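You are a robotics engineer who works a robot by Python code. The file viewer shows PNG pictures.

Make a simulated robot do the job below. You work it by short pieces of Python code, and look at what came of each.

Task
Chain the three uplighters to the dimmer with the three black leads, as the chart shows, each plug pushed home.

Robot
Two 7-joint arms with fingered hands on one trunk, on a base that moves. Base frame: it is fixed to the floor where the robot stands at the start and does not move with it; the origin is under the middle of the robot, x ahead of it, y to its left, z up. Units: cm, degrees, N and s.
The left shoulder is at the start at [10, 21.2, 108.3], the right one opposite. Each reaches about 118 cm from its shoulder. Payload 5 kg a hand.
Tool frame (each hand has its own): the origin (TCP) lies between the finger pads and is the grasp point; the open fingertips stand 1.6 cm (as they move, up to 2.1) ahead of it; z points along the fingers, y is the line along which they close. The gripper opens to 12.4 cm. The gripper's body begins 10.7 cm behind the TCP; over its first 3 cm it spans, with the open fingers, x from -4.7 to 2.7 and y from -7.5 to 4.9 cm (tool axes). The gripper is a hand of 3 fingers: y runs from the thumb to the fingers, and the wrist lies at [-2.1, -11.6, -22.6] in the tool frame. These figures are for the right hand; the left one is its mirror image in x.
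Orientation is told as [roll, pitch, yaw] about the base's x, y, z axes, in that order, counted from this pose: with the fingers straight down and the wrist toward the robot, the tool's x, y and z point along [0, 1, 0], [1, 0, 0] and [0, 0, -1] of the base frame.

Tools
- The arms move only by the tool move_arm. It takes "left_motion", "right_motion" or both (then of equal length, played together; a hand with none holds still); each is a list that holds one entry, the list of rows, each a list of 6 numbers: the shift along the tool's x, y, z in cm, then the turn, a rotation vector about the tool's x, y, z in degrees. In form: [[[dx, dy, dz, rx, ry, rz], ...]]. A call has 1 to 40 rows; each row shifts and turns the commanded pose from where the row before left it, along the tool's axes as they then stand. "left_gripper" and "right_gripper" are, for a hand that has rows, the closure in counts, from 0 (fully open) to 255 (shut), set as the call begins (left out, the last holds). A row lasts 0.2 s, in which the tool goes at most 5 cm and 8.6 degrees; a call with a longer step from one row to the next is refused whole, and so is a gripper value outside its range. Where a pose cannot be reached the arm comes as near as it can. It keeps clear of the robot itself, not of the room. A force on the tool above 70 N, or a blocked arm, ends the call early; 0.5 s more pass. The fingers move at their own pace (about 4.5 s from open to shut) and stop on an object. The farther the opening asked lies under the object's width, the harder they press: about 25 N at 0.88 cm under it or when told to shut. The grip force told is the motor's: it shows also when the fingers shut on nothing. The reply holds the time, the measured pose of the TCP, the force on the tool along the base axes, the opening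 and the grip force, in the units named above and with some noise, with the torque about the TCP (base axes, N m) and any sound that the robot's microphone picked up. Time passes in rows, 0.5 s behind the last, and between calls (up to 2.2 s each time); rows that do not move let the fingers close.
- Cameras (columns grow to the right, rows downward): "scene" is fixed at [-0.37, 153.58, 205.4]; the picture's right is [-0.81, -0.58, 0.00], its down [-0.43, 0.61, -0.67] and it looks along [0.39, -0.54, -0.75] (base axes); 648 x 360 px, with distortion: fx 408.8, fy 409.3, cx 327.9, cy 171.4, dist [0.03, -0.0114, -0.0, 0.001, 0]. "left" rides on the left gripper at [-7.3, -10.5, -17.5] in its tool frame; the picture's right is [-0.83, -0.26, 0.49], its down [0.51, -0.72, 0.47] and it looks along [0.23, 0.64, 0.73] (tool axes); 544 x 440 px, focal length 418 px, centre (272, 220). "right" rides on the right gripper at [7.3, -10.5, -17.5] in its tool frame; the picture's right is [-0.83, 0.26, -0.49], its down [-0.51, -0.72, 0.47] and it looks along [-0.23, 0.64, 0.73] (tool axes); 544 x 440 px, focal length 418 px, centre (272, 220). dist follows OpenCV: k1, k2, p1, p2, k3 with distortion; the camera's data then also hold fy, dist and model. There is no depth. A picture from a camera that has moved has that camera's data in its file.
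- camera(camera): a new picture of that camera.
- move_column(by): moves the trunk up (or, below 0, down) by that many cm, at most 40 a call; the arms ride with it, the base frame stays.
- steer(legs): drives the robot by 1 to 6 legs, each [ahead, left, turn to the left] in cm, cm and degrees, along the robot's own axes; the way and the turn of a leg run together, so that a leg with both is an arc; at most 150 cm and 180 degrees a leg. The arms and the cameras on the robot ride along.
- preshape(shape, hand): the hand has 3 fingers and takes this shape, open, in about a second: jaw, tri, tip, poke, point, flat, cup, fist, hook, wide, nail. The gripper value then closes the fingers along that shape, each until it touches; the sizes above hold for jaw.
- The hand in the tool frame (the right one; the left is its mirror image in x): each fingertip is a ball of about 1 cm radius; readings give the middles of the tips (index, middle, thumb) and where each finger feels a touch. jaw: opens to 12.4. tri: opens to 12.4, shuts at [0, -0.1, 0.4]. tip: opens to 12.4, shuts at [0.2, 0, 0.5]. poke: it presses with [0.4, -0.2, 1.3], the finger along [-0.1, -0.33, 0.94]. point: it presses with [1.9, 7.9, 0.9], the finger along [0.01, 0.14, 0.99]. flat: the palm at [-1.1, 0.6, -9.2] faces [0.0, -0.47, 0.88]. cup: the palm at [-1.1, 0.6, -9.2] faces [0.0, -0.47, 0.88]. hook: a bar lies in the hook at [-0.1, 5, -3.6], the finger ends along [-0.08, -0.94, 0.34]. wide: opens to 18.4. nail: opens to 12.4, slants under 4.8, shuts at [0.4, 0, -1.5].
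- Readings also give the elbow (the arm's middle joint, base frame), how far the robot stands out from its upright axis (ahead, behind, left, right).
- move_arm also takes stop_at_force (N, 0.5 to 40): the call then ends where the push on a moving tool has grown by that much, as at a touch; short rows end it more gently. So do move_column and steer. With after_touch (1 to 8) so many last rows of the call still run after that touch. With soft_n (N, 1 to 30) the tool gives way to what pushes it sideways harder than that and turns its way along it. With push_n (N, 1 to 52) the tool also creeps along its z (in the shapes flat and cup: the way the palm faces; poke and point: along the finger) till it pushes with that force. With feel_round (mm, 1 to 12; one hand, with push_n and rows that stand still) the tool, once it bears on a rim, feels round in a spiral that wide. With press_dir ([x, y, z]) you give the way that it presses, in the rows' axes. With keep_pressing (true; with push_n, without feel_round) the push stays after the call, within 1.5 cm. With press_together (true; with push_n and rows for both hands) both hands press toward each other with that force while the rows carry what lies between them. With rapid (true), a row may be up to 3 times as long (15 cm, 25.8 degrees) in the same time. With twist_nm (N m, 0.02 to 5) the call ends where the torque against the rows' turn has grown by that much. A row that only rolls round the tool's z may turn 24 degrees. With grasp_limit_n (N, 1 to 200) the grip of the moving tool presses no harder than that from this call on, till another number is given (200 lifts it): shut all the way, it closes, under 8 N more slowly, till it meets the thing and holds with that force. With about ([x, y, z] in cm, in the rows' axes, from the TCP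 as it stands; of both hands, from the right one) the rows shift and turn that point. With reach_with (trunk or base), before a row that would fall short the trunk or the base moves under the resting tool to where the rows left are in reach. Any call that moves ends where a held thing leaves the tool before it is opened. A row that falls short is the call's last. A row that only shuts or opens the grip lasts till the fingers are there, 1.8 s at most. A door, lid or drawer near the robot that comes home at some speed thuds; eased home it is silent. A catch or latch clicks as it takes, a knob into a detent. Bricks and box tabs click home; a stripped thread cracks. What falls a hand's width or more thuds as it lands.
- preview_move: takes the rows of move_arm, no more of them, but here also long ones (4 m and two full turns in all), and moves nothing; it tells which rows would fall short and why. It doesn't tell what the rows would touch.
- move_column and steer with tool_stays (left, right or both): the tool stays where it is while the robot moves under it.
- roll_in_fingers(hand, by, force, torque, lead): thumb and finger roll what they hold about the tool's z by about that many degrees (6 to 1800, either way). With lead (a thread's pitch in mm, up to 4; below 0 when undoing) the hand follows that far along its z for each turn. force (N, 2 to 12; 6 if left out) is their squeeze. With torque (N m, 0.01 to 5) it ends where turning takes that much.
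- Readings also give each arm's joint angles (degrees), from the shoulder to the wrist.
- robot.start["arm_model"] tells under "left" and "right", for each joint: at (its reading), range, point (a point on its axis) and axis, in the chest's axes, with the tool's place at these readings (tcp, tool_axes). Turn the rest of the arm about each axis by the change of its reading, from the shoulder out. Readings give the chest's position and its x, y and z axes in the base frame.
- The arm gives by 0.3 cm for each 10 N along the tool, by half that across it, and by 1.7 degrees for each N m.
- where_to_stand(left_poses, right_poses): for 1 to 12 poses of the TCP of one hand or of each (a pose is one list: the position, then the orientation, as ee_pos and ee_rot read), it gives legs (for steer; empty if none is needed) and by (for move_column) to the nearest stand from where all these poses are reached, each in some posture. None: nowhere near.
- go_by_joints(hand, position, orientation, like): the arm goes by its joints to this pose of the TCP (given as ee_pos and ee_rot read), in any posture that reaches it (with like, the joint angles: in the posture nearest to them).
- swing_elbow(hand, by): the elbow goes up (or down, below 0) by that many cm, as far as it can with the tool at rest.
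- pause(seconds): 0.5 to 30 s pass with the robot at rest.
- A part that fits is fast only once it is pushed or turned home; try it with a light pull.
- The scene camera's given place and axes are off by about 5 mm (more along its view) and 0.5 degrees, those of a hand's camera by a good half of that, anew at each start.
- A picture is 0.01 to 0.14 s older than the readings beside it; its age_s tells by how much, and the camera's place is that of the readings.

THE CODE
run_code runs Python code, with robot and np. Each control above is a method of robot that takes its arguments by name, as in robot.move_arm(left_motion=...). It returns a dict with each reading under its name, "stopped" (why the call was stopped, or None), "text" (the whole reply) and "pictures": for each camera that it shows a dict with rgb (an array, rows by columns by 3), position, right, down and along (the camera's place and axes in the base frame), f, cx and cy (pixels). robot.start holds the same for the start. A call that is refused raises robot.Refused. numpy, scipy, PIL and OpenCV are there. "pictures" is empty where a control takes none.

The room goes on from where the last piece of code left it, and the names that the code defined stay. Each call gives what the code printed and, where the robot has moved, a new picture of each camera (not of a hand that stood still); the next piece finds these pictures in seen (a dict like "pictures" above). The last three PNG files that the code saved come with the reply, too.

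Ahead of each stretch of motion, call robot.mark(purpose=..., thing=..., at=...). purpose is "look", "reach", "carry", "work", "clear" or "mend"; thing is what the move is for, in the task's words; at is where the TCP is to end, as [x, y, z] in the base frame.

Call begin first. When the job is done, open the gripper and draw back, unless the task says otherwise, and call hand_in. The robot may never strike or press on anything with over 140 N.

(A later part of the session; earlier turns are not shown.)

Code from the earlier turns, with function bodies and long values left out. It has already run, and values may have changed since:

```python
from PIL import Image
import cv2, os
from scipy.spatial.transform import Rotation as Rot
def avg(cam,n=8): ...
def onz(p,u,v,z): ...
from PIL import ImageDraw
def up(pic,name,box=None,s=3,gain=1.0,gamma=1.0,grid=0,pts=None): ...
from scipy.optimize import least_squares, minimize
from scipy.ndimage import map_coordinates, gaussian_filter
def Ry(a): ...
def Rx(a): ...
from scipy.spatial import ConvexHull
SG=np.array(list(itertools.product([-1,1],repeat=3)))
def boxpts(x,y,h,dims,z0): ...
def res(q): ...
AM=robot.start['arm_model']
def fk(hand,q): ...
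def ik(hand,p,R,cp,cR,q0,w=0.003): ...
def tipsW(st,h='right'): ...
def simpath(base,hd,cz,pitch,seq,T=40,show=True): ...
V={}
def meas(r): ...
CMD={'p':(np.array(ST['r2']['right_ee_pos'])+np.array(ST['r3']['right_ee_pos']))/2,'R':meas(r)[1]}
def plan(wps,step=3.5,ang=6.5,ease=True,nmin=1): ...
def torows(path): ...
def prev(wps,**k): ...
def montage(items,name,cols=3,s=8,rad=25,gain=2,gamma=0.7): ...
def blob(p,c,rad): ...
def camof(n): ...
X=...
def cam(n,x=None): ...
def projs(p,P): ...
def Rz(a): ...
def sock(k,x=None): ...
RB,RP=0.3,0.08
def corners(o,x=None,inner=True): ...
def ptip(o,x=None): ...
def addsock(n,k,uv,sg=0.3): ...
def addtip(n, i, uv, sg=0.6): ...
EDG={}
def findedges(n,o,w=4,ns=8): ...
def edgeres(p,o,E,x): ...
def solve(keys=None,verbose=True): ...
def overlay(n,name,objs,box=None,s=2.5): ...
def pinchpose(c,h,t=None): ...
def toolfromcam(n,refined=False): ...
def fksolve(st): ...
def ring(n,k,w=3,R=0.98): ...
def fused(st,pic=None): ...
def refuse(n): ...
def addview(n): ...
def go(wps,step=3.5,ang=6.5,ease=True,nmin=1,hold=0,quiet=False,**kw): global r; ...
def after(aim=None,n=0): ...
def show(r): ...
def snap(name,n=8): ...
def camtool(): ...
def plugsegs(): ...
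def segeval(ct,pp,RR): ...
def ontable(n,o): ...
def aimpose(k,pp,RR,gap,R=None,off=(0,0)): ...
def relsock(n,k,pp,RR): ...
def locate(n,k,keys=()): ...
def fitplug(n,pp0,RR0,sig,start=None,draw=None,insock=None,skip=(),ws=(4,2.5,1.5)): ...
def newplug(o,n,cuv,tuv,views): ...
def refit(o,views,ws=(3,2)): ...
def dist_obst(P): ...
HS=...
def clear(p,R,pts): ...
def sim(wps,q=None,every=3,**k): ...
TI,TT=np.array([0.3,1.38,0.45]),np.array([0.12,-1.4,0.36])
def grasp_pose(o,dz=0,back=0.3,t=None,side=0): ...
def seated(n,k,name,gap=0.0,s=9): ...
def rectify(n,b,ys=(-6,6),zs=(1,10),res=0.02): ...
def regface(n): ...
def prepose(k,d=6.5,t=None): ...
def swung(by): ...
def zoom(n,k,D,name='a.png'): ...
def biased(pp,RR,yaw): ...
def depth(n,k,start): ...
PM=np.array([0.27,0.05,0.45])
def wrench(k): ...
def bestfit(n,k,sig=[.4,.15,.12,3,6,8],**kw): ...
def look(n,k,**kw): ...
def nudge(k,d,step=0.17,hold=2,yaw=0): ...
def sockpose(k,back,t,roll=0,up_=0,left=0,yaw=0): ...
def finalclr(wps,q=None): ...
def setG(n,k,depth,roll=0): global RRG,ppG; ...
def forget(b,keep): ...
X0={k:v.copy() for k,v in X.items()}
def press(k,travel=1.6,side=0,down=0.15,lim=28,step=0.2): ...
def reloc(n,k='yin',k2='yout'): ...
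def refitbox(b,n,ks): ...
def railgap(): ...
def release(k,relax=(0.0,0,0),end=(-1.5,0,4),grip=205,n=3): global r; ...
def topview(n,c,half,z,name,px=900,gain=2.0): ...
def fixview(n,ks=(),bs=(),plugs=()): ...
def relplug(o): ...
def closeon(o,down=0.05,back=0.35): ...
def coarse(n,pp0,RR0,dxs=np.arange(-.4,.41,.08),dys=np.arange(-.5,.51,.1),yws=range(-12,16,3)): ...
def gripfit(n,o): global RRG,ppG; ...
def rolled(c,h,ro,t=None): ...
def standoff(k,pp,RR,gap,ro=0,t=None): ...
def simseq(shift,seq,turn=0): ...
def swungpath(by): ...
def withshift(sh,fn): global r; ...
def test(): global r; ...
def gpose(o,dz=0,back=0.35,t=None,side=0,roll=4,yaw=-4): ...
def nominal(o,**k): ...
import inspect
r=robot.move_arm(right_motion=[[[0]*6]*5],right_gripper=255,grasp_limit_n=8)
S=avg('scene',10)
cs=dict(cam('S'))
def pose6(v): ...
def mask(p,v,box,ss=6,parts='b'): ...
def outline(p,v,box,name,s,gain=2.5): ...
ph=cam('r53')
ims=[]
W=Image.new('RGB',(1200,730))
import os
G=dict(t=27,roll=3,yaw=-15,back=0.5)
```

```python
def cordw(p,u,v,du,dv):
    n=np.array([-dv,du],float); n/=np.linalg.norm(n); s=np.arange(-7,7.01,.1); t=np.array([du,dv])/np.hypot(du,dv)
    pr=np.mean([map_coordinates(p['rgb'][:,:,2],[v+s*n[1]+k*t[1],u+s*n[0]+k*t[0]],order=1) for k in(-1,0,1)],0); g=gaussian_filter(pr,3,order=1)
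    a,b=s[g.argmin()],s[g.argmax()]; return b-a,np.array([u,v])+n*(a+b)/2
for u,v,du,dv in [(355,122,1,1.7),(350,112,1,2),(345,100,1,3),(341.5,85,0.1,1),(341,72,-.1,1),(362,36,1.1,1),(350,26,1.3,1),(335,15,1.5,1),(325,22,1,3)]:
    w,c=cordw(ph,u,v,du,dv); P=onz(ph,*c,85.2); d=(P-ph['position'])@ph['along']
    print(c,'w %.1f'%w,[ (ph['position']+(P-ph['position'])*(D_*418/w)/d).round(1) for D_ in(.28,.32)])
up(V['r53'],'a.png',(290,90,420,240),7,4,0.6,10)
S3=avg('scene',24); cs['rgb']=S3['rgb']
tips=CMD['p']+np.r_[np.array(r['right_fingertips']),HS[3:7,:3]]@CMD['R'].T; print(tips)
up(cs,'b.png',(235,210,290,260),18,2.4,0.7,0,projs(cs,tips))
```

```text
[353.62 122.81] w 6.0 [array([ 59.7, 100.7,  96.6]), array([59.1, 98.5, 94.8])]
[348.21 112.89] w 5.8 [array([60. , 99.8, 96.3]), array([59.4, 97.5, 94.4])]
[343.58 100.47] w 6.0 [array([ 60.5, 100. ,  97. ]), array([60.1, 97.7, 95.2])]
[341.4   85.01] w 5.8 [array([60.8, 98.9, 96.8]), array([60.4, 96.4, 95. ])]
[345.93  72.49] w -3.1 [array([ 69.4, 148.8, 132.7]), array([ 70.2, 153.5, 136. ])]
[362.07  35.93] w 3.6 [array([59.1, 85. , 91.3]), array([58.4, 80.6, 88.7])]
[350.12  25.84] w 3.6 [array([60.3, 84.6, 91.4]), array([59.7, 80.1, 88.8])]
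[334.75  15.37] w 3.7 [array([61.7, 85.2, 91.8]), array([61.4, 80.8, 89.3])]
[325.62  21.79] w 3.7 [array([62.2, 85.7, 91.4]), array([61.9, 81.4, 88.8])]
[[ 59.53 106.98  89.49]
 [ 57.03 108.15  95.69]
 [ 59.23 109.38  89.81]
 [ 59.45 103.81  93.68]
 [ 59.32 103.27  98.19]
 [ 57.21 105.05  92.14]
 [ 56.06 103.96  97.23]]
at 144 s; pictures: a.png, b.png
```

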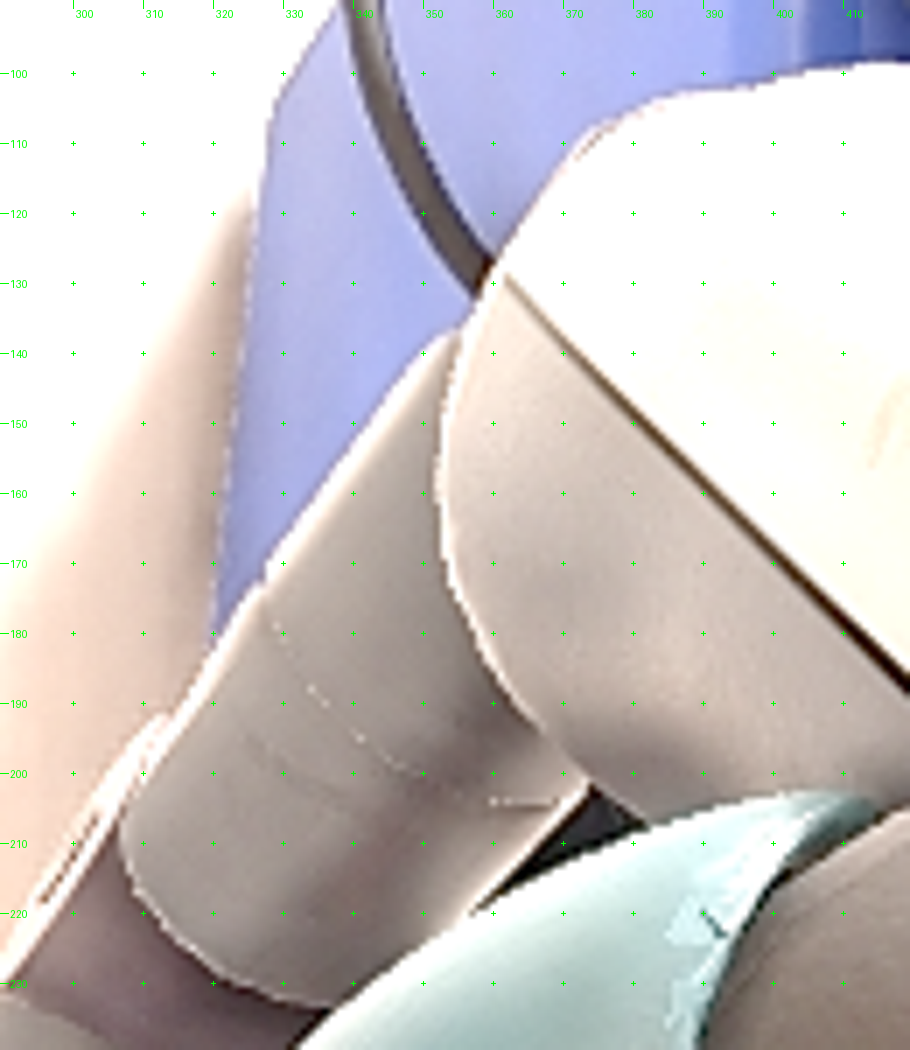

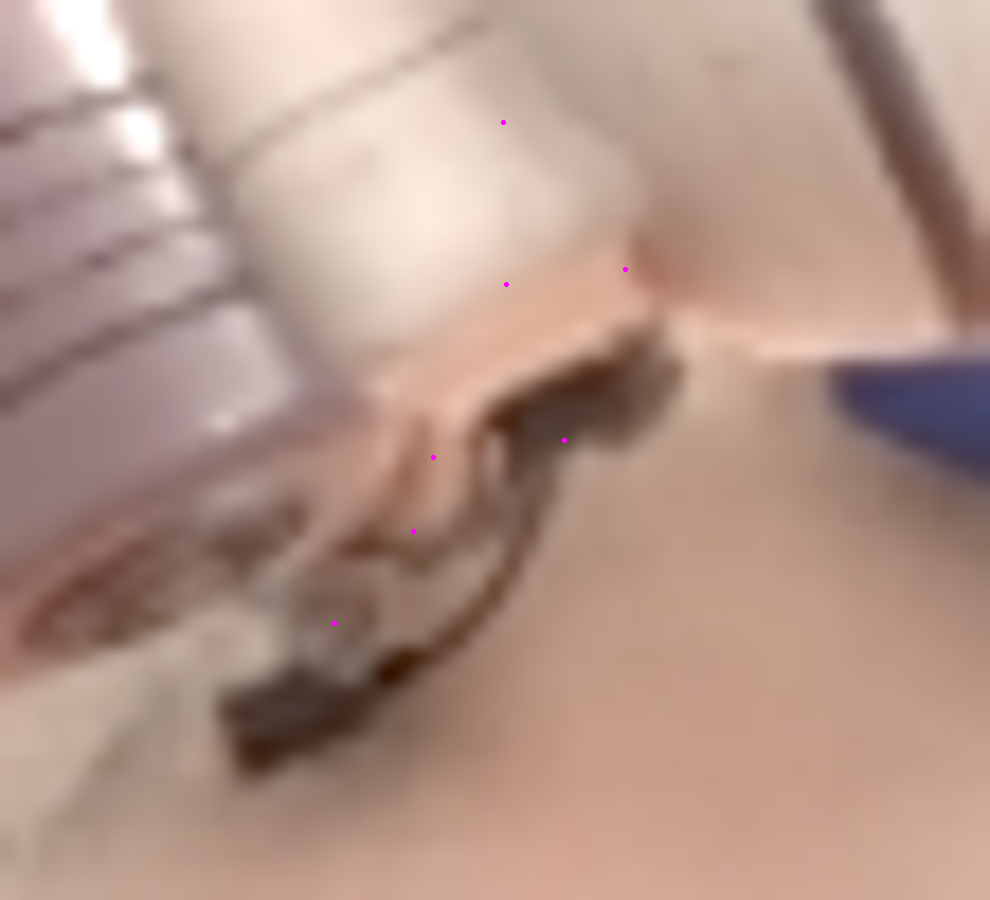

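```python
G=dict(t=21,roll=3,yaw=-17,back=0.15,side=0.42)
pa,Ra=gpose('A2e',2.0,**G); pa=pa+Rz(6)@[-0.3,0,0]
sim([(pa,Ra),gpose('A2e',0.1,**G)],every=2)
robot.mark(purpose='mend',thing='fallen plug of the first black lead',at=[float(x) for x in gpose('A2e',0.1,**G)[0]])
go([(pa,Ra)],right_gripper=201,grasp_limit_n=200)
fixview('r54',bs=['dim']); relplug('A2e')
overlay('r54','a.png',['dim'],None,2)
outline(cam('r54'),[*X['A2e'],10,0],np.array([200,250,330,370]),'b.png',7)
```

```text
0 [ 59. 108.  90.] [ 104.    8.  -95.   82.   61. -106.  157.] e0.0 elb [ 32.  79. 120.] clr 4.0 hand dim | fing 3.0 2 dim
2 [ 59. 109.  90.] [ 105.   10.  -98.   86.   57. -102.  153.] e0.0 elb [ 32.  77. 121.] clr 4.7 hand dim | fing 2.6 3 dim
4 [ 59. 109.  90.] [ 106.   12. -100.   91.   52.  -96.  147.] e0.0 elb [ 31.  75. 121.] clr 5.3 hand dim | fing 1.9 3 dim
6 [ 59. 110.  89.] [ 107.   15. -103.   95.   46.  -89.  142.] e0.0 elb [ 31.  73. 122.] clr 5.3 hand dim | fing 1.2 3 dim
8 [ 60. 110.  88.] [ 106.   17. -105.   97.   42.  -83.  139.] e0.0 elb [ 30.  72. 121.] clr 5.0 hand dim | fing 0.6 3 dim
9 [ 60. 110.  87.] [ 106.   16. -105.   96.   41.  -82.  139.] e0.0 elb [ 30.  72. 121.] clr 4.6 hand dim | fing 0.4 3 dim
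stopped None
t 146.2
right_ee_pos [59.77, 109.73, 88.71]
right_ee_rot [19.8, 2.1, -49.7]
right_ft_force [0.4, 0.2, 0.1]
right_wrist_torque [0.01, -0.02, 0.0]
right_gripper_width 2.41
right_grasp_force 0.0
right_fingertips [[0.12, 2.27, 0.56], [-1.33, -0.29, -5.74], [-0.04, -2.34, 0.43]]
right_joint angles [106.4, 16.6, -104.2, 97.4, 41.9, -83.6, 138.3]
right_elbow [30.16, 71.66, 121.7]
chest position [-12.69, 110.39, 128.79]
pos [ 59.65 109.71  88.61] meas-aim [ 0.13  0.01 -0.01] [-0.25 -0.07 -0.11] rows 9
view [-0.   -0.01  0.04  0.    0.01 -0.  ]
index [-1.1  -1.58  3.  ] thumb [0.39 2.79 3.24]
at 146 s; pictures: scene, right, a.png, b.png
```

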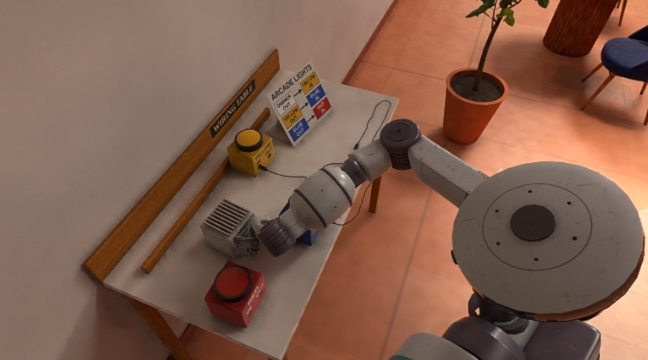

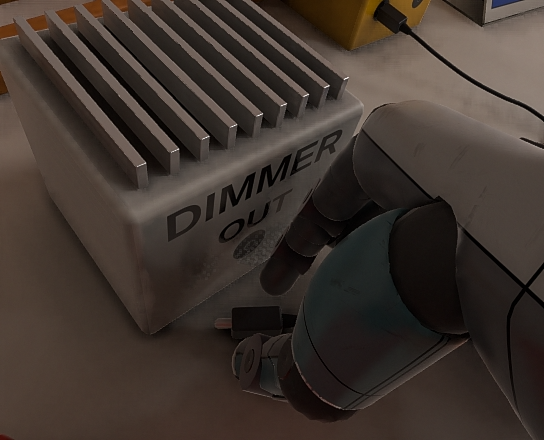

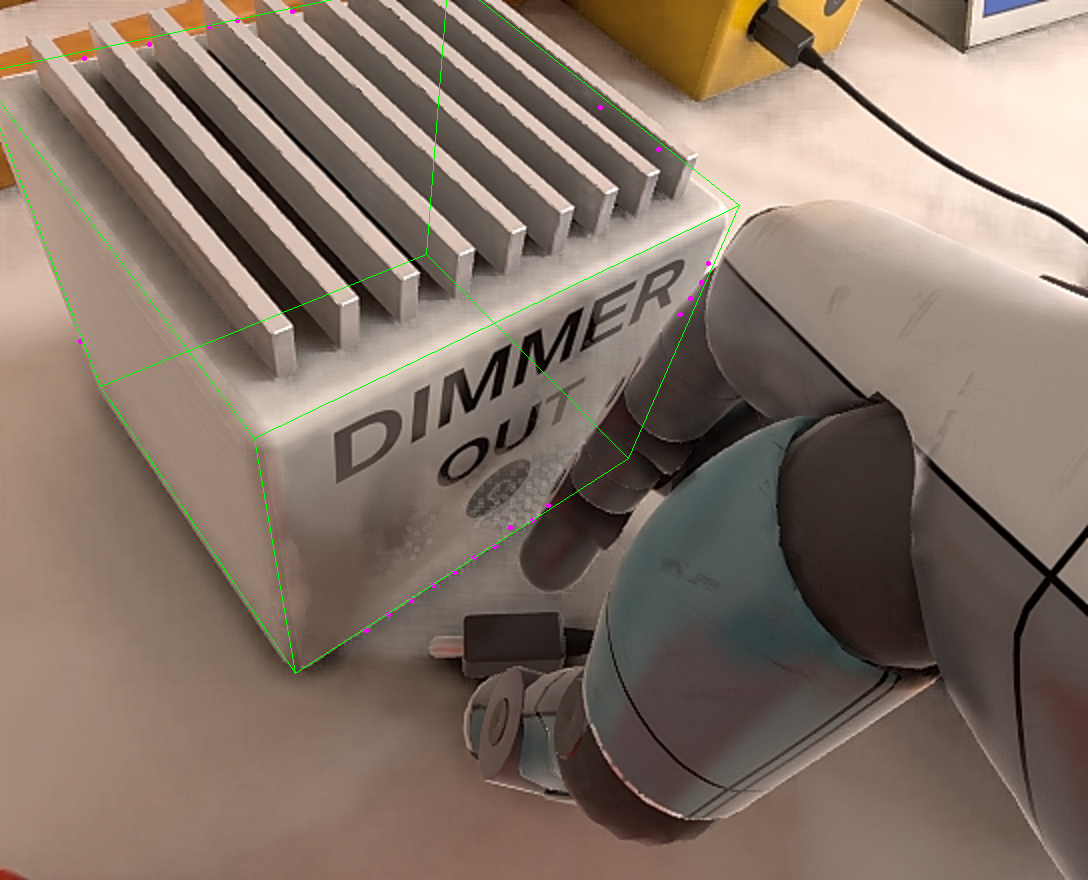

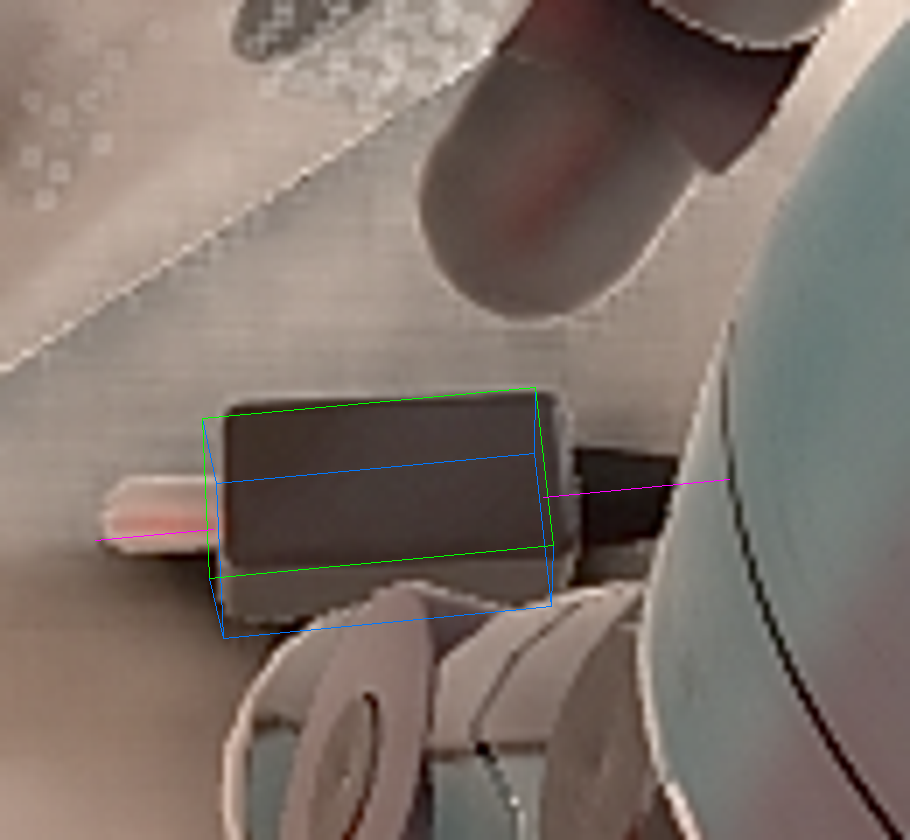

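```python
up(V['r54'],'a.png',(205,295,305,350),10,4,0.6,5)
p4=cam('r54'); d=X['pd'][:3]/2-.04
P4=np.r_[np.array([[1,-1,1],[-1,-1,1],[-1,1,1],[1,1,1],[1,1,-1]])*d,[[2.245,0,0],[-2.1,0,0]]]; U4=[[231.6,307],[279,305.4],[281,328],[232,331],[231.6,338.6],[214.8,323.2],[295,321]]
def f(w,both):
    c,R=pose6(w); e=(projs(p4,P4@R.T+c)-U4); e[-1,0]=0
    e2=(projs(ph,np.array([[-1,-1,1],[1,-1,1],[1,1,1]])*d@R.T+c)-[[231,325.6],[194.2,357.6],[209.7,376.2]]).ravel()*both
    return np.r_[e.ravel(),e2,w[4]/5]
for both in(0,1):
    s=least_squares(f,[*X['A2e'],10,0],args=(both,)); print(s.x,s.fun,np.sqrt(np.diag(np.linalg.inv(s.jac.T@s.jac)))*.5)
```

```text
[ 60.52 109.76  60.2    4.92  -1.54] [ 0.61  1.24 -1.01  1.23 -1.16 -0.13  0.68 -1.18  0.82 -1.04 -0.01  0.5
  0.   -0.35  0.   -0.    0.   -0.    0.   -0.   -0.31] [0.02 0.01 0.74 1.57 1.25]
[ 60.52 109.82  60.39   6.47  -2.87] [-0.51  1.88 -1.91  1.19 -2.02  0.11 -0.36 -0.3   0.41 -0.72 -0.79  1.23
  0.   -0.7   1.01 -0.72  1.43 -1.86  0.13 -2.02 -0.57] [0.01 0.01 0.48 1.07 1.05]
at 146 s; pictures: a.png
```

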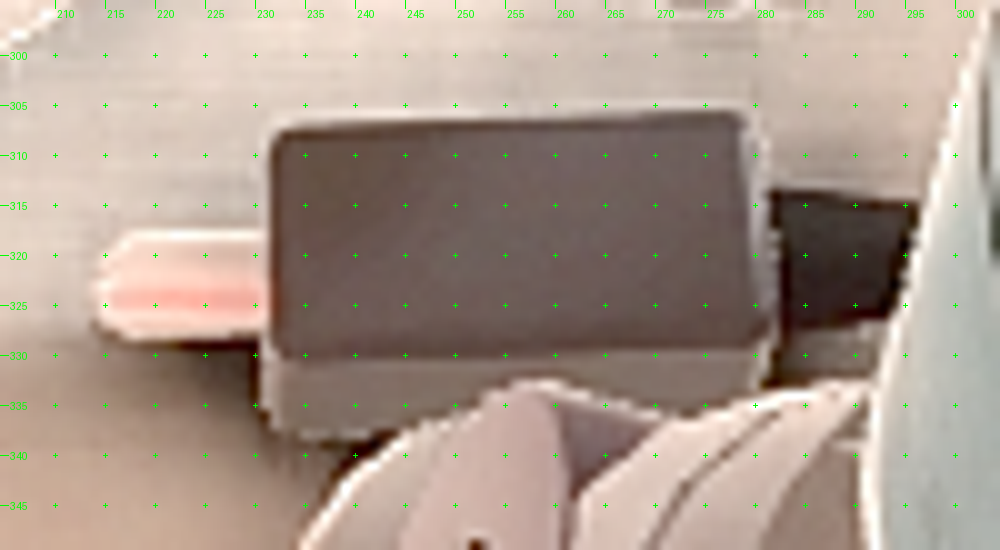

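```python
def C6(w): return (SG*(X['pd'][:3]/2-RP))@(Rz(w[3])@Ry(w[4])@Rx(w[5])).T+w[:3]
def edges6(p,w,wd=2.5,ns=8):
    C=C6(w); uv=projs(p,C); vs=ConvexHull(uv).vertices; cen=uv.mean(0); out=[]; img=np.sqrt(p['rgb'].mean(2))*10
    for a,b in zip(vs,np.roll(vs,-1)):
        d=uv[b]-uv[a]; Ln=np.linalg.norm(d)
        if Ln<4: continue
        nn=np.array([d[1],-d[0]])/Ln; nn*=np.sign(nn@(uv[a]-cen))
        for t in np.linspace(.05,.95,int(max(2,Ln/3))):
            P=C[a]+(C[b]-C[a])*t; q=projs(p,P)[0]+nn*RP*p['f']/((P-p['position'])@p['along'])
            s=np.arange(-wd-1,wd+1.01,.1); g=gaussian_filter(map_coordinates(img,[q[1]+s*nn[1],q[0]+s*nn[0]],order=1),6,order=1)[10:-10]*10; i=g.argmax()
            if g[i]>2.5 and 0<i<len(g)-1: out.append((a,b,q+s[10+i]*nn))
    return out
def res6(p,E,w):
    C=C6(w); a=np.array([e[0] for e in E]); b=np.array([e[1] for e in E]); q=np.array([e[2] for e in E])
    uv=projs(p,C); d=uv[b]-uv[a]; nn=np.c_[d[:,1],-d[:,0]]/np.linalg.norm(d,axis=1)[:,None]; nn*=np.sign((nn*(uv[a]-uv.mean(0))).sum(1))[:,None]
    return ((q-uv[a])*nn).sum(1)-RP*p['f']/(((C[a]+C[b])/2-p['position'])@p['along'])
def fit6(views,w,tips=(),prior=None):
    for wd in(3,2,1.5):
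        Es=[edges6(p,w,wd) for p in views]
        def f(w):
            e=[res6(p,E,w) for p,E in zip(views,Es)]
            for p,uv in tips: e.append(projs(p,w[:3]+(Rz(w[3])@Ry(w[4]))[:,0]*2.27)[0]-uv)
            if prior: e.append([(C6(w)[:,2].min()-RP-85.01)/prior])
            return np.concatenate(e)
        s=least_squares(f,w,loss='cauchy',f_scale=.4); w=s.x
    print(w,'low %.2f'%(C6(w)[:,2].min()-RP-85.01),'inl',(abs(s.fun)<.6).sum(),len(s.fun)); return w
w0=np.array([60.52,109.8,85.9,60,8,0])
fit6([p4],w0,[(p4,(213.8,323.2))],.3); fit6([ph],w0,[(ph,(185.8,380.6))],.3); w=fit6([p4,ph],w0,[(p4,(213.8,323.2)),(ph,(185.8,380.6))])
```

```text
[ 60.52 109.72  85.83  58.45   9.41  -1.42] low -0.06 inl 34 40
[ 60.51 109.94  85.85  59.95   6.14  -2.52] low 0.02 inl 34 36
[ 60.46 109.85  86.1   59.99   5.12  -2.13] low 0.29 inl 64 74
at 146 s; pictures: none, as the robot has not moved
```

```python
X['A2e']=np.array([60.52,109.73,58.7]); G=dict(t=21,roll=3,yaw=-14,back=0.15,side=0.45)
go([gpose('A2e',0.5,**G),gpose('A2e',-0.15,**G)],step=0.2,ease=False,stop_at_force=1.8)
fixview('r55',bs=['dim']); relplug('A2e')
outline(cam('r55'),[*X['A2e'],8,0],np.array([200,250,330,370]),'b.png',7)
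```

```text
stopped stopped in row 11 (right hand): the force on the tool changed by as much as was asked; the commanded pose now lies on the row's line, as far along as the tool got
t 149.3
right_ee_pos [59.69, 109.56, 86.78]
right_ee_rot [20.0, 2.7, -49.4]
right_ft_force [-0.2, 0.0, 1.0]
right_wrist_torque [0.01, 0.0, -0.03]
right_gripper_width 2.42
right_grasp_force 0.1
right_fingertips [[0.12, 2.27, 0.56], [-1.33, -0.29, -5.74], [-0.04, -2.34, 0.43]]
right_touch [[-0.48, 2.43, 1.47], None, None]
right_joint angles [105.4, 16.8, -105.0, 96.7, 40.8, -82.0, 138.6]
right_elbow [29.98, 71.9, 120.68]
chest position [-12.53, 110.42, 128.88]
stopped in row 11 (right hand) the force on the tool changed by as much as was asked; the commanded pose now lies on the row's line, as far along as the tool got
pos [ 59.73 109.5   86.76] meas-aim [-0.09 -0.11  0.29] [0.07 0.14 0.02] rows 11
view [ 0.04 -0.05 -0.    0.04  0.03  0.04]
index [-1.05 -1.73  1.21] thumb [0.2  2.71 1.49]
at 149 s; pictures: scene, right, b.png
```

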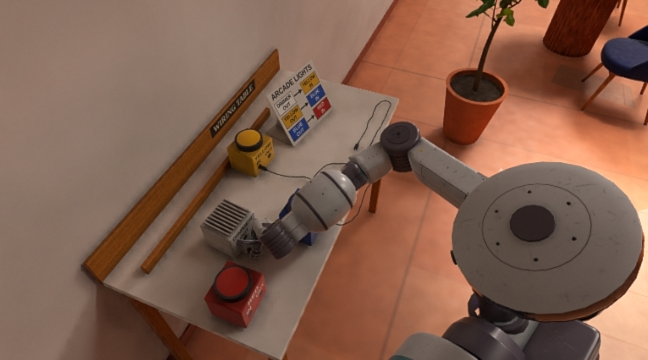

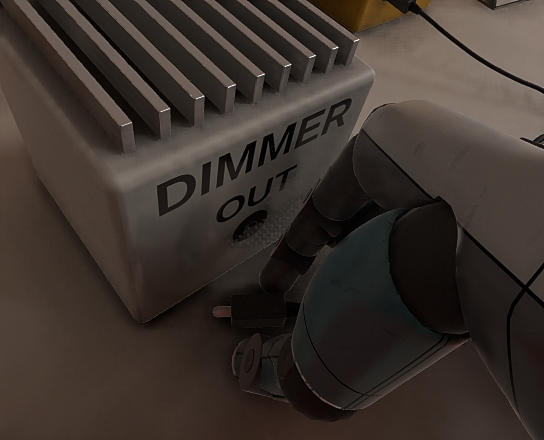

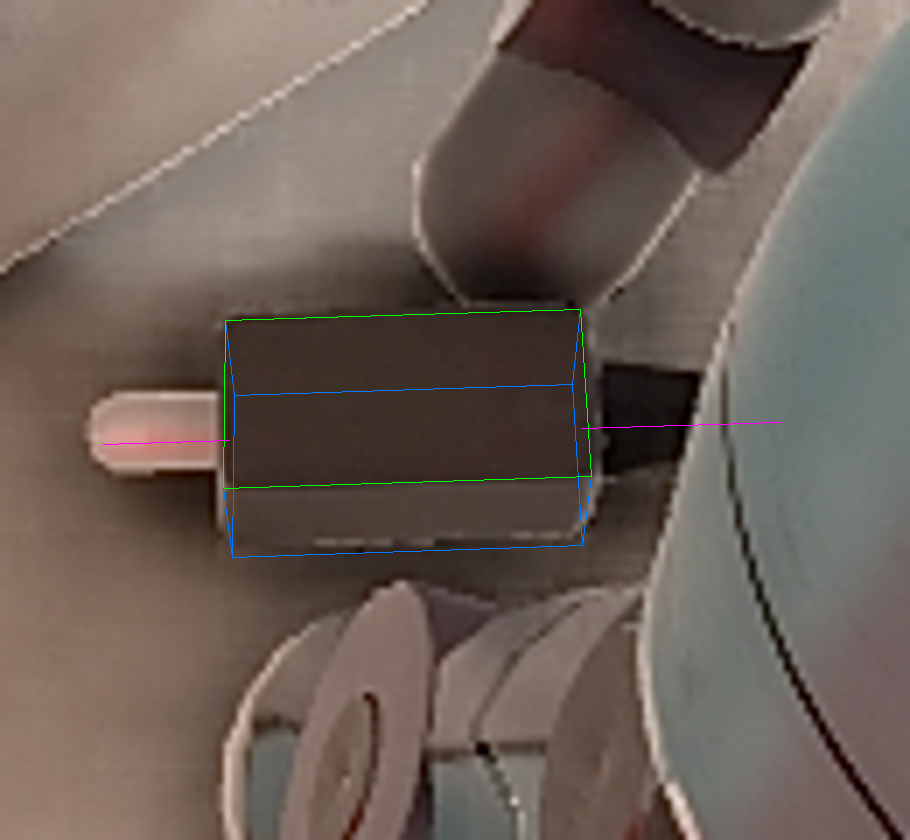

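```python
p0,R0=CMD['p'].copy(),CMD['R'].copy()
R1=Rz(45)@Rx(-2)@Rz(-45)@R0; p1=p0+R0@PM-R1@PM+[0,0,-0.14]+Rz(45)@[0.1,0,0]
go([(p1,R1)],ease=False,nmin=4,hold=1,right_gripper=255,grasp_limit_n=10)
fixview('r56',bs=['dim']); relplug('A2e')
outline(cam('r56'),[*X['A2e'],8,0],np.array([200,250,330,370]),'b.png',7,4)
```

```text
stopped None
t 150.7
right_ee_pos [59.72, 109.47, 86.62]
right_ee_rot [20.0, 0.6, -49.6]
right_ft_force [-0.9, 0.5, 2.2]
right_wrist_torque [0.05, 0.04, 0.0]
right_gripper_width 1.03
right_grasp_force 9.8
right_fingertips [[0.28, 1.53, 0.54], [-1.29, -0.49, -6.23], [-0.01, -1.35, 0.31]]
right_touch [[0.17, 0.91, 0.5], None, [0.0, -0.85, 0.72]]
right_joint angles [105.4, 16.1, -105.7, 96.8, 39.4, -83.3, 139.3]
right_elbow [30.13, 72.0, 120.61]
chest position [-12.57, 110.42, 128.88]
pos [ 59.69 109.5   86.67] meas-aim [-0.13 -0.02  0.01] [-0.1   0.21 -0.08] rows 5
view [ 0.01 -0.05  0.    0.05  0.    0.04]
index [-0.68 -1.06  1.28] thumb [-0.11  1.78  1.42]
at 151 s; pictures: scene, right, b.png
```

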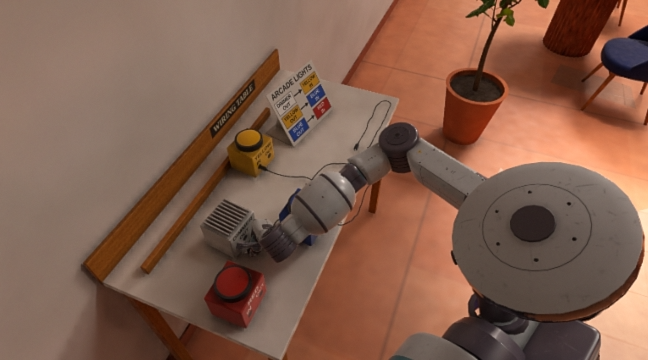

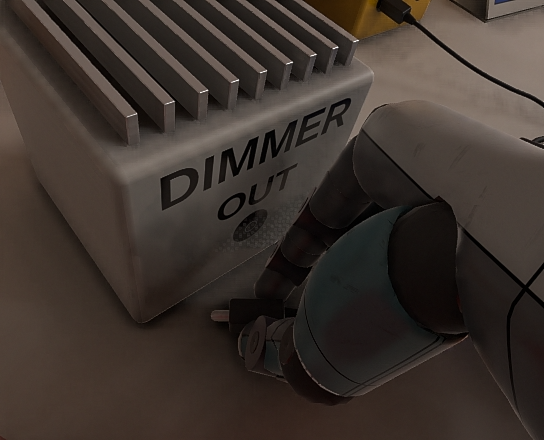

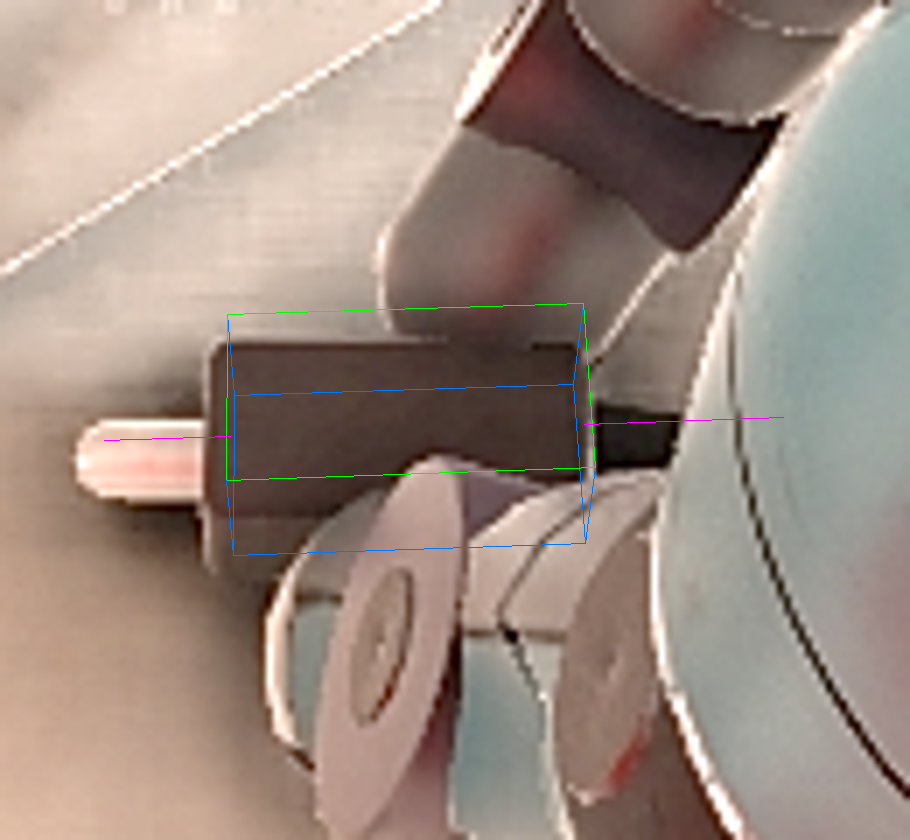

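```python
p,R=toolfromcam('r56',True); c,Rp=pose6([60.35,109.98,57,7,0]); a,b=R.T@(c-p),R.T@Rp
D=[]; ppG,RRG,_=fitplug('r56',a,b,[.3,.3,.1,3,3,8],start=coarse('r56',a,b),draw=D,ws=(2.5,1.5))
up(V['r56'],'a.png',(180,260,320,380),6,4,0.7,10,D[0][2]); print(ppG,Rot.from_matrix(R@RRG).as_euler('xyz',degrees=True),p+R@ppG)
for ro in(4,10,16):
    print('ro',ro); w1=standoff('dout',ppG,RRG,1.6,ro,28); sim([(CMD['p']+[-.5,0,1.5],CMD['R']),w1],every=20); prev([(CMD['p']+[-.5,0,1.5],CMD['R']),w1,standoff('dout',ppG,RRG,-.8,ro,28)])
```

```text
r56 d [ 0.01  0.01  0.13  3.59  5.29 -2.39] sd [0.01 0.04 0.07 2.43 1.11 0.69] rms 0.33 24 tip(tool) [ 2.28 -0.54  2.18]
[ 0.45 -0.    0.99] [ 3.22 12.36 54.73] [ 60.32 109.98  85.93]
ro 4
0 [ 59. 109.  88.] [ 106.   17. -105.   98.   40.  -84.  139.] e0.0 elb [ 30.  72. 121.] clr 5.5 hand dim | fing 1.0 3 dim
10 [ 59. 108.  90.] [  92.    8.  -87.   88.   34. -115.  172.] e0.7 elb [ 29.  79. 111.] clr 1.9 hand red | fing 2.9 2 dim
11 every row is in reach
right fingertips at the last pose, as now bent (base frame): [[61.7, 107.1, 88.9], [57.1, 109.3, 93.9], [61.7, 110.0, 89.2]]
ro 10
0 [ 59. 109.  88.] [ 106.   17. -105.   98.   40.  -84.  139.] e0.0 elb [ 30.  72. 121.] clr 5.5 hand dim | fing 1.0 3 dim
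10 [ 59. 108.  90.] [  89.   10.  -82.   91.   33. -114.  172.] e0.0 elb [ 28.  78. 109.] clr 3.6 hand red | fing 2.9 2 dim
12 every row is in reach
right fingertips at the last pose, as now bent (base frame): [[61.7, 107.1, 88.8], [57.1, 108.8, 94.0], [61.7, 110.0, 89.3]]
ro 16
0 [ 59. 109.  88.] [ 106.   17. -105.   98.   40.  -84.  139.] e0.0 elb [ 30.  72. 121.] clr 5.5 hand dim | fing 1.0 3 dim
10 [ 59. 108.  90.] [  87.   12.  -79.   92.   35. -111.  172.] e0.0 elb [ 27.  76. 108.] clr 5.1 hand red | fing 2.5 4 blu
12 every row is in reach
right fingertips at the last pose, as now bent (base frame): [[61.7, 107.1, 88.6], [57.2, 108.2, 94.1], [61.7, 109.9, 89.5]]
at 151 s; pictures: scene, a.png
```

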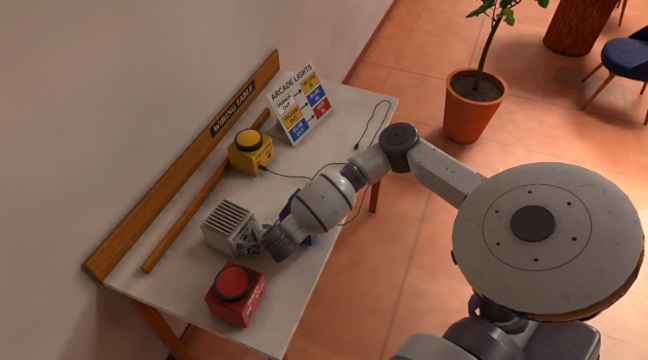

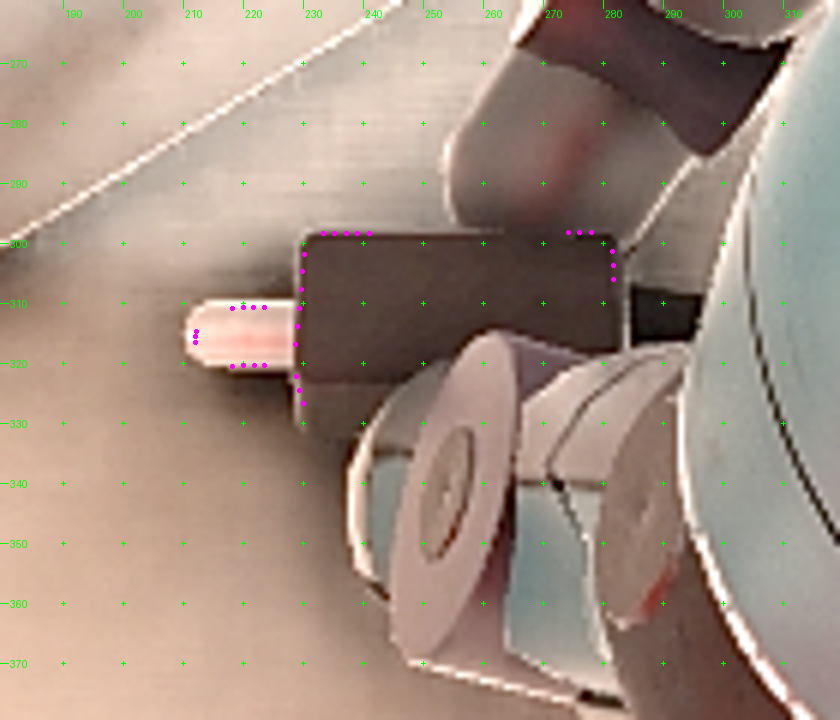

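```python
D=[]; ppG,RRG,_=fitplug('r56',a,b,[.3,.3,.06,2,2,8],start=coarse('r56',a,b),draw=D,ws=(2.5,1.5),skip=range(20,31))
print(ppG,Rot.from_matrix(R@RRG).as_euler('xyz',degrees=True),p+R@ppG)
w1=standoff('dout',ppG,RRG,1.2,12,28)
robot.mark(purpose='carry',thing='plug of the first black lead to the dimmer OUT',at=[float(x) for x in w1[0]])
go([(CMD['p']+[-.3,0,1.3],CMD['R']),w1])
snap('r57'); up(V['r57'],'a.png',(150,255,310,375),7,4,0.7,10,np.r_[segeval(camtool(),ppG,RRG)[:,:2],projs(cam('r57'),sock('dout'))])
```

```text
r56 d [ 0.01 -0.03  0.04 -0.1   3.32 -1.85] sd [0.01 0.03 0.06 1.97 1.45 0.82] rms 0.38 18 tip(tool) [ 2.32 -0.5   2.2 ]
[0.45 0.06 1.08] [-0.39 10.31 55.12] [ 60.37 109.95  85.85]
stopped None
t 153.5
right_ee_pos [59.51, 108.33, 89.39]
right_ee_rot [27.7, 12.5, -98.4]
right_ft_force [0.8, -0.4, 0.7]
right_wrist_torque [0.01, -0.03, 0.01]
right_gripper_width 0.91
right_grasp_force 4.7
right_fingertips [[0.18, 1.56, 0.62], [-1.19, -0.3, -7.02], [-0.02, -1.41, 0.29]]
right_touch [[0.09, 0.89, 0.47], None, [0.33, -0.6, 0.48]]
right_joint angles [91.1, 10.2, -83.4, 89.2, 38.4, -111.6, 172.7]
right_elbow [29.11, 77.3, 110.28]
chest position [-12.54, 110.45, 128.91]
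pos [ 59.47 108.44  89.45] meas-aim [ 0.13  0.15 -0.23] [ 0.29 -0.05  0.03] rows 11
at 154 s; pictures: scene, right, a.png
```

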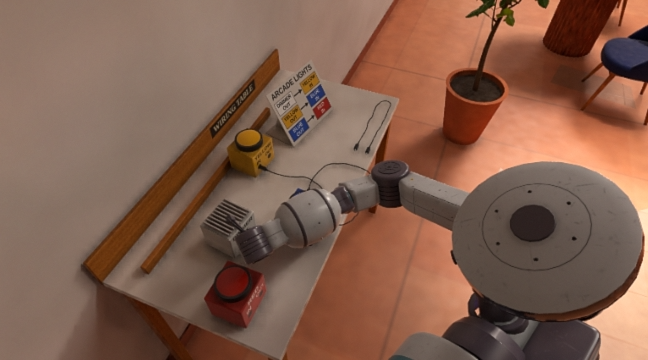

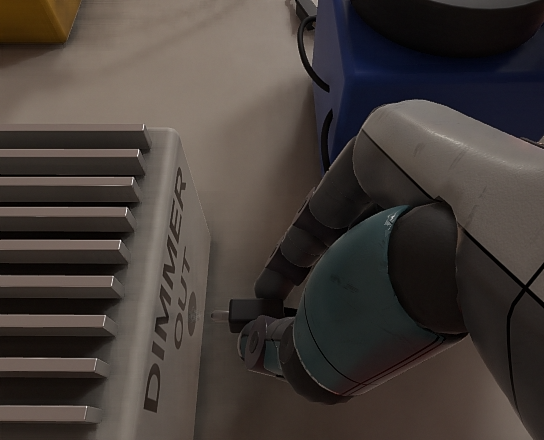

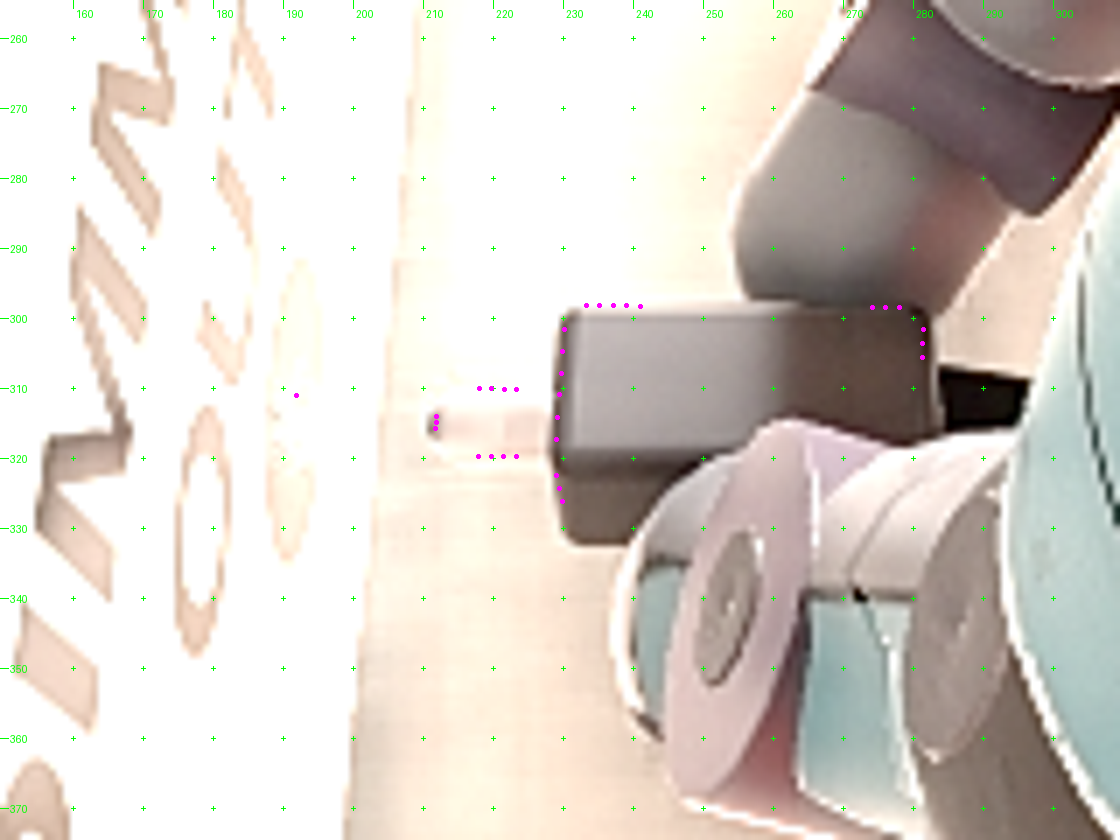

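```python
W=Image.new('RGB',(1200,400))
for i,n in enumerate(['r54','r56','r57']):
    c=projs(cam(n),sock('dout'))[0]; th=np.linspace(0,2*np.pi,17); B=Rz(X['dim'][2])
    pts=projs(cam(n),sock('dout')+np.c_[0*th,np.cos(th),np.sin(th)]*1.1@B.T)
    up(V[n],'t.png',(c[0]-28,c[1]-28,c[0]+29,c[1]+29),7,2.2,0.9,0,np.r_[pts,[c]]); W.paste(Image.open('t.png'),(400*i,0))
    try: print(n,c,ring(n,'dout',4,1.1))
    except Exception as e: print(e)
os.remove('t.png'); W.save('b.png')
findedges('r57','dim',3,12); overlay('r57','c.png',['dim','blu'],None,2)
```

```text
r54 dout shift [-0.32  1.92] radius 1.105 inl 47
r54 [249.26 242.07] [248.94 243.99]
r56 dout shift [-1.07  0.45] radius 1.111 inl 49
r56 [251.09 224.82] [250.03 225.27]
r57 dout shift [-0.06  1.93] radius 1.113 inl 49
r57 [191.82 311.02] [191.75 312.95]
at 154 s; pictures: b.png, c.png
```

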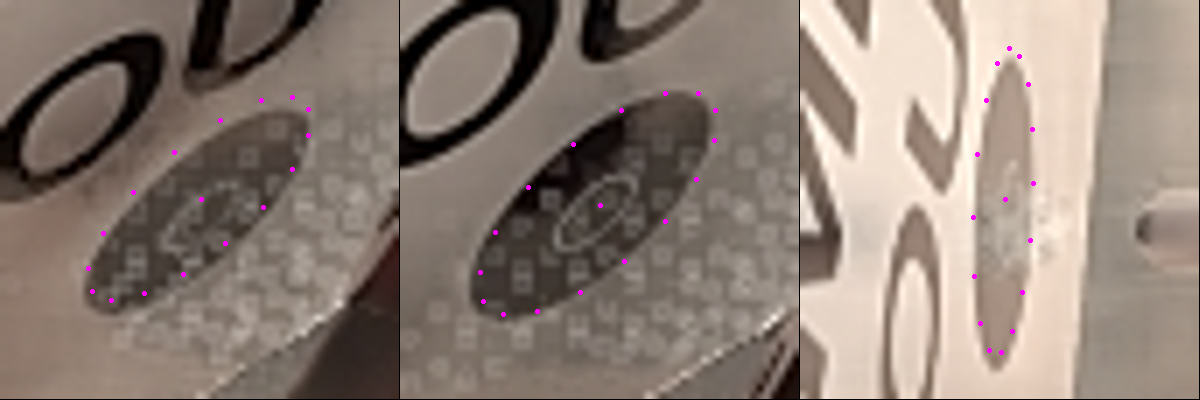

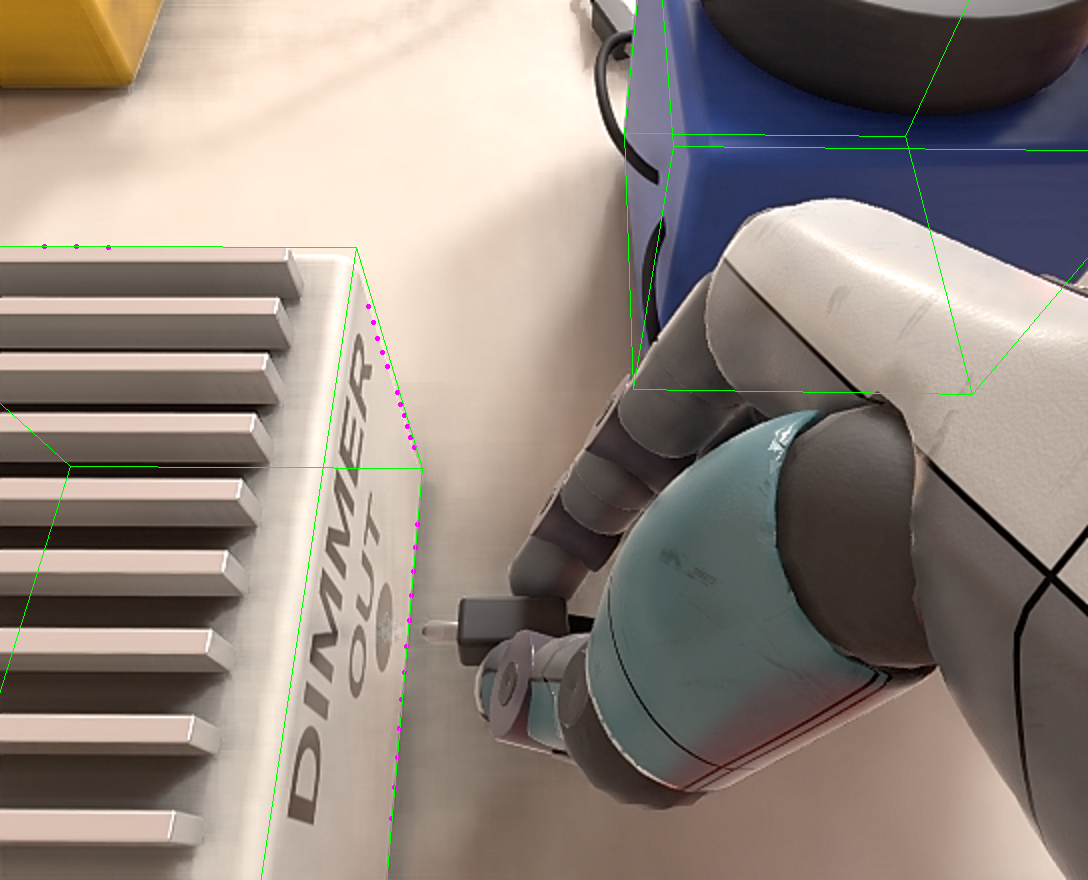

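```python
for n in ['r53','r54','r55','r56']:
    EDG.pop((n,'dim'),None); EDG.pop((n,'blu'),None)
for n in ['r54','r55','r56']: addsock(n,'dout',ring(n,'dout',4,1.1),.3)
locate('r57','dout',['dim','vr54','vr55','vr56']); print(X['dim'],X0['dim'])
D=[]; pp,RR,_=fitplug('r57',ppG,RRG,[.15,.1,.06,3,2,5],draw=D,ws=(2.5,1.5)); relsock('r57','dout',pp,RR)
up(V['r57'],'a.png',(170,275,300,355),8,2.2,0.7,10,np.r_[D[-1][2],projs(cam('r57'),sock('dout'))])
print(pp, r['right_fingertips'])
```

```text
r54 dout shift [-0.32  1.92] radius 1.105 inl 47
r55 dout shift [-0.71 -0.37] radius 1.110 inl 46
r56 dout shift [-1.07  0.45] radius 1.111 inl 49
r57 dout shift [-0.06  1.93] radius 1.113 inl 49
dim [ 63.71 108.67   6.09] +- [0.01 0.02 0.11]
view [-0.   -0.05  0.02  0.04 -0.01  0.03]
[ 63.71 108.67   6.09] [ 63.72 108.64   6.16]
r57 d [ 0.05 -0.02  0.01  2.32 -0.16  2.95] sd [0.01 0.04 0.06 2.51 1.02 0.85] rms 0.60 23 tip(tool) [ 2.33 -0.63  2.2 ]
tip rel socket (in,left,up) [-0.99  0.15 -0.17] yaw,pitch [3.02 0.79]
[0.49 0.04 1.1 ] [[0.18, 1.56, 0.62], [-1.19, -0.3, -7.02], [-0.02, -1.41, 0.29]]
at 154 s; pictures: a.png
```

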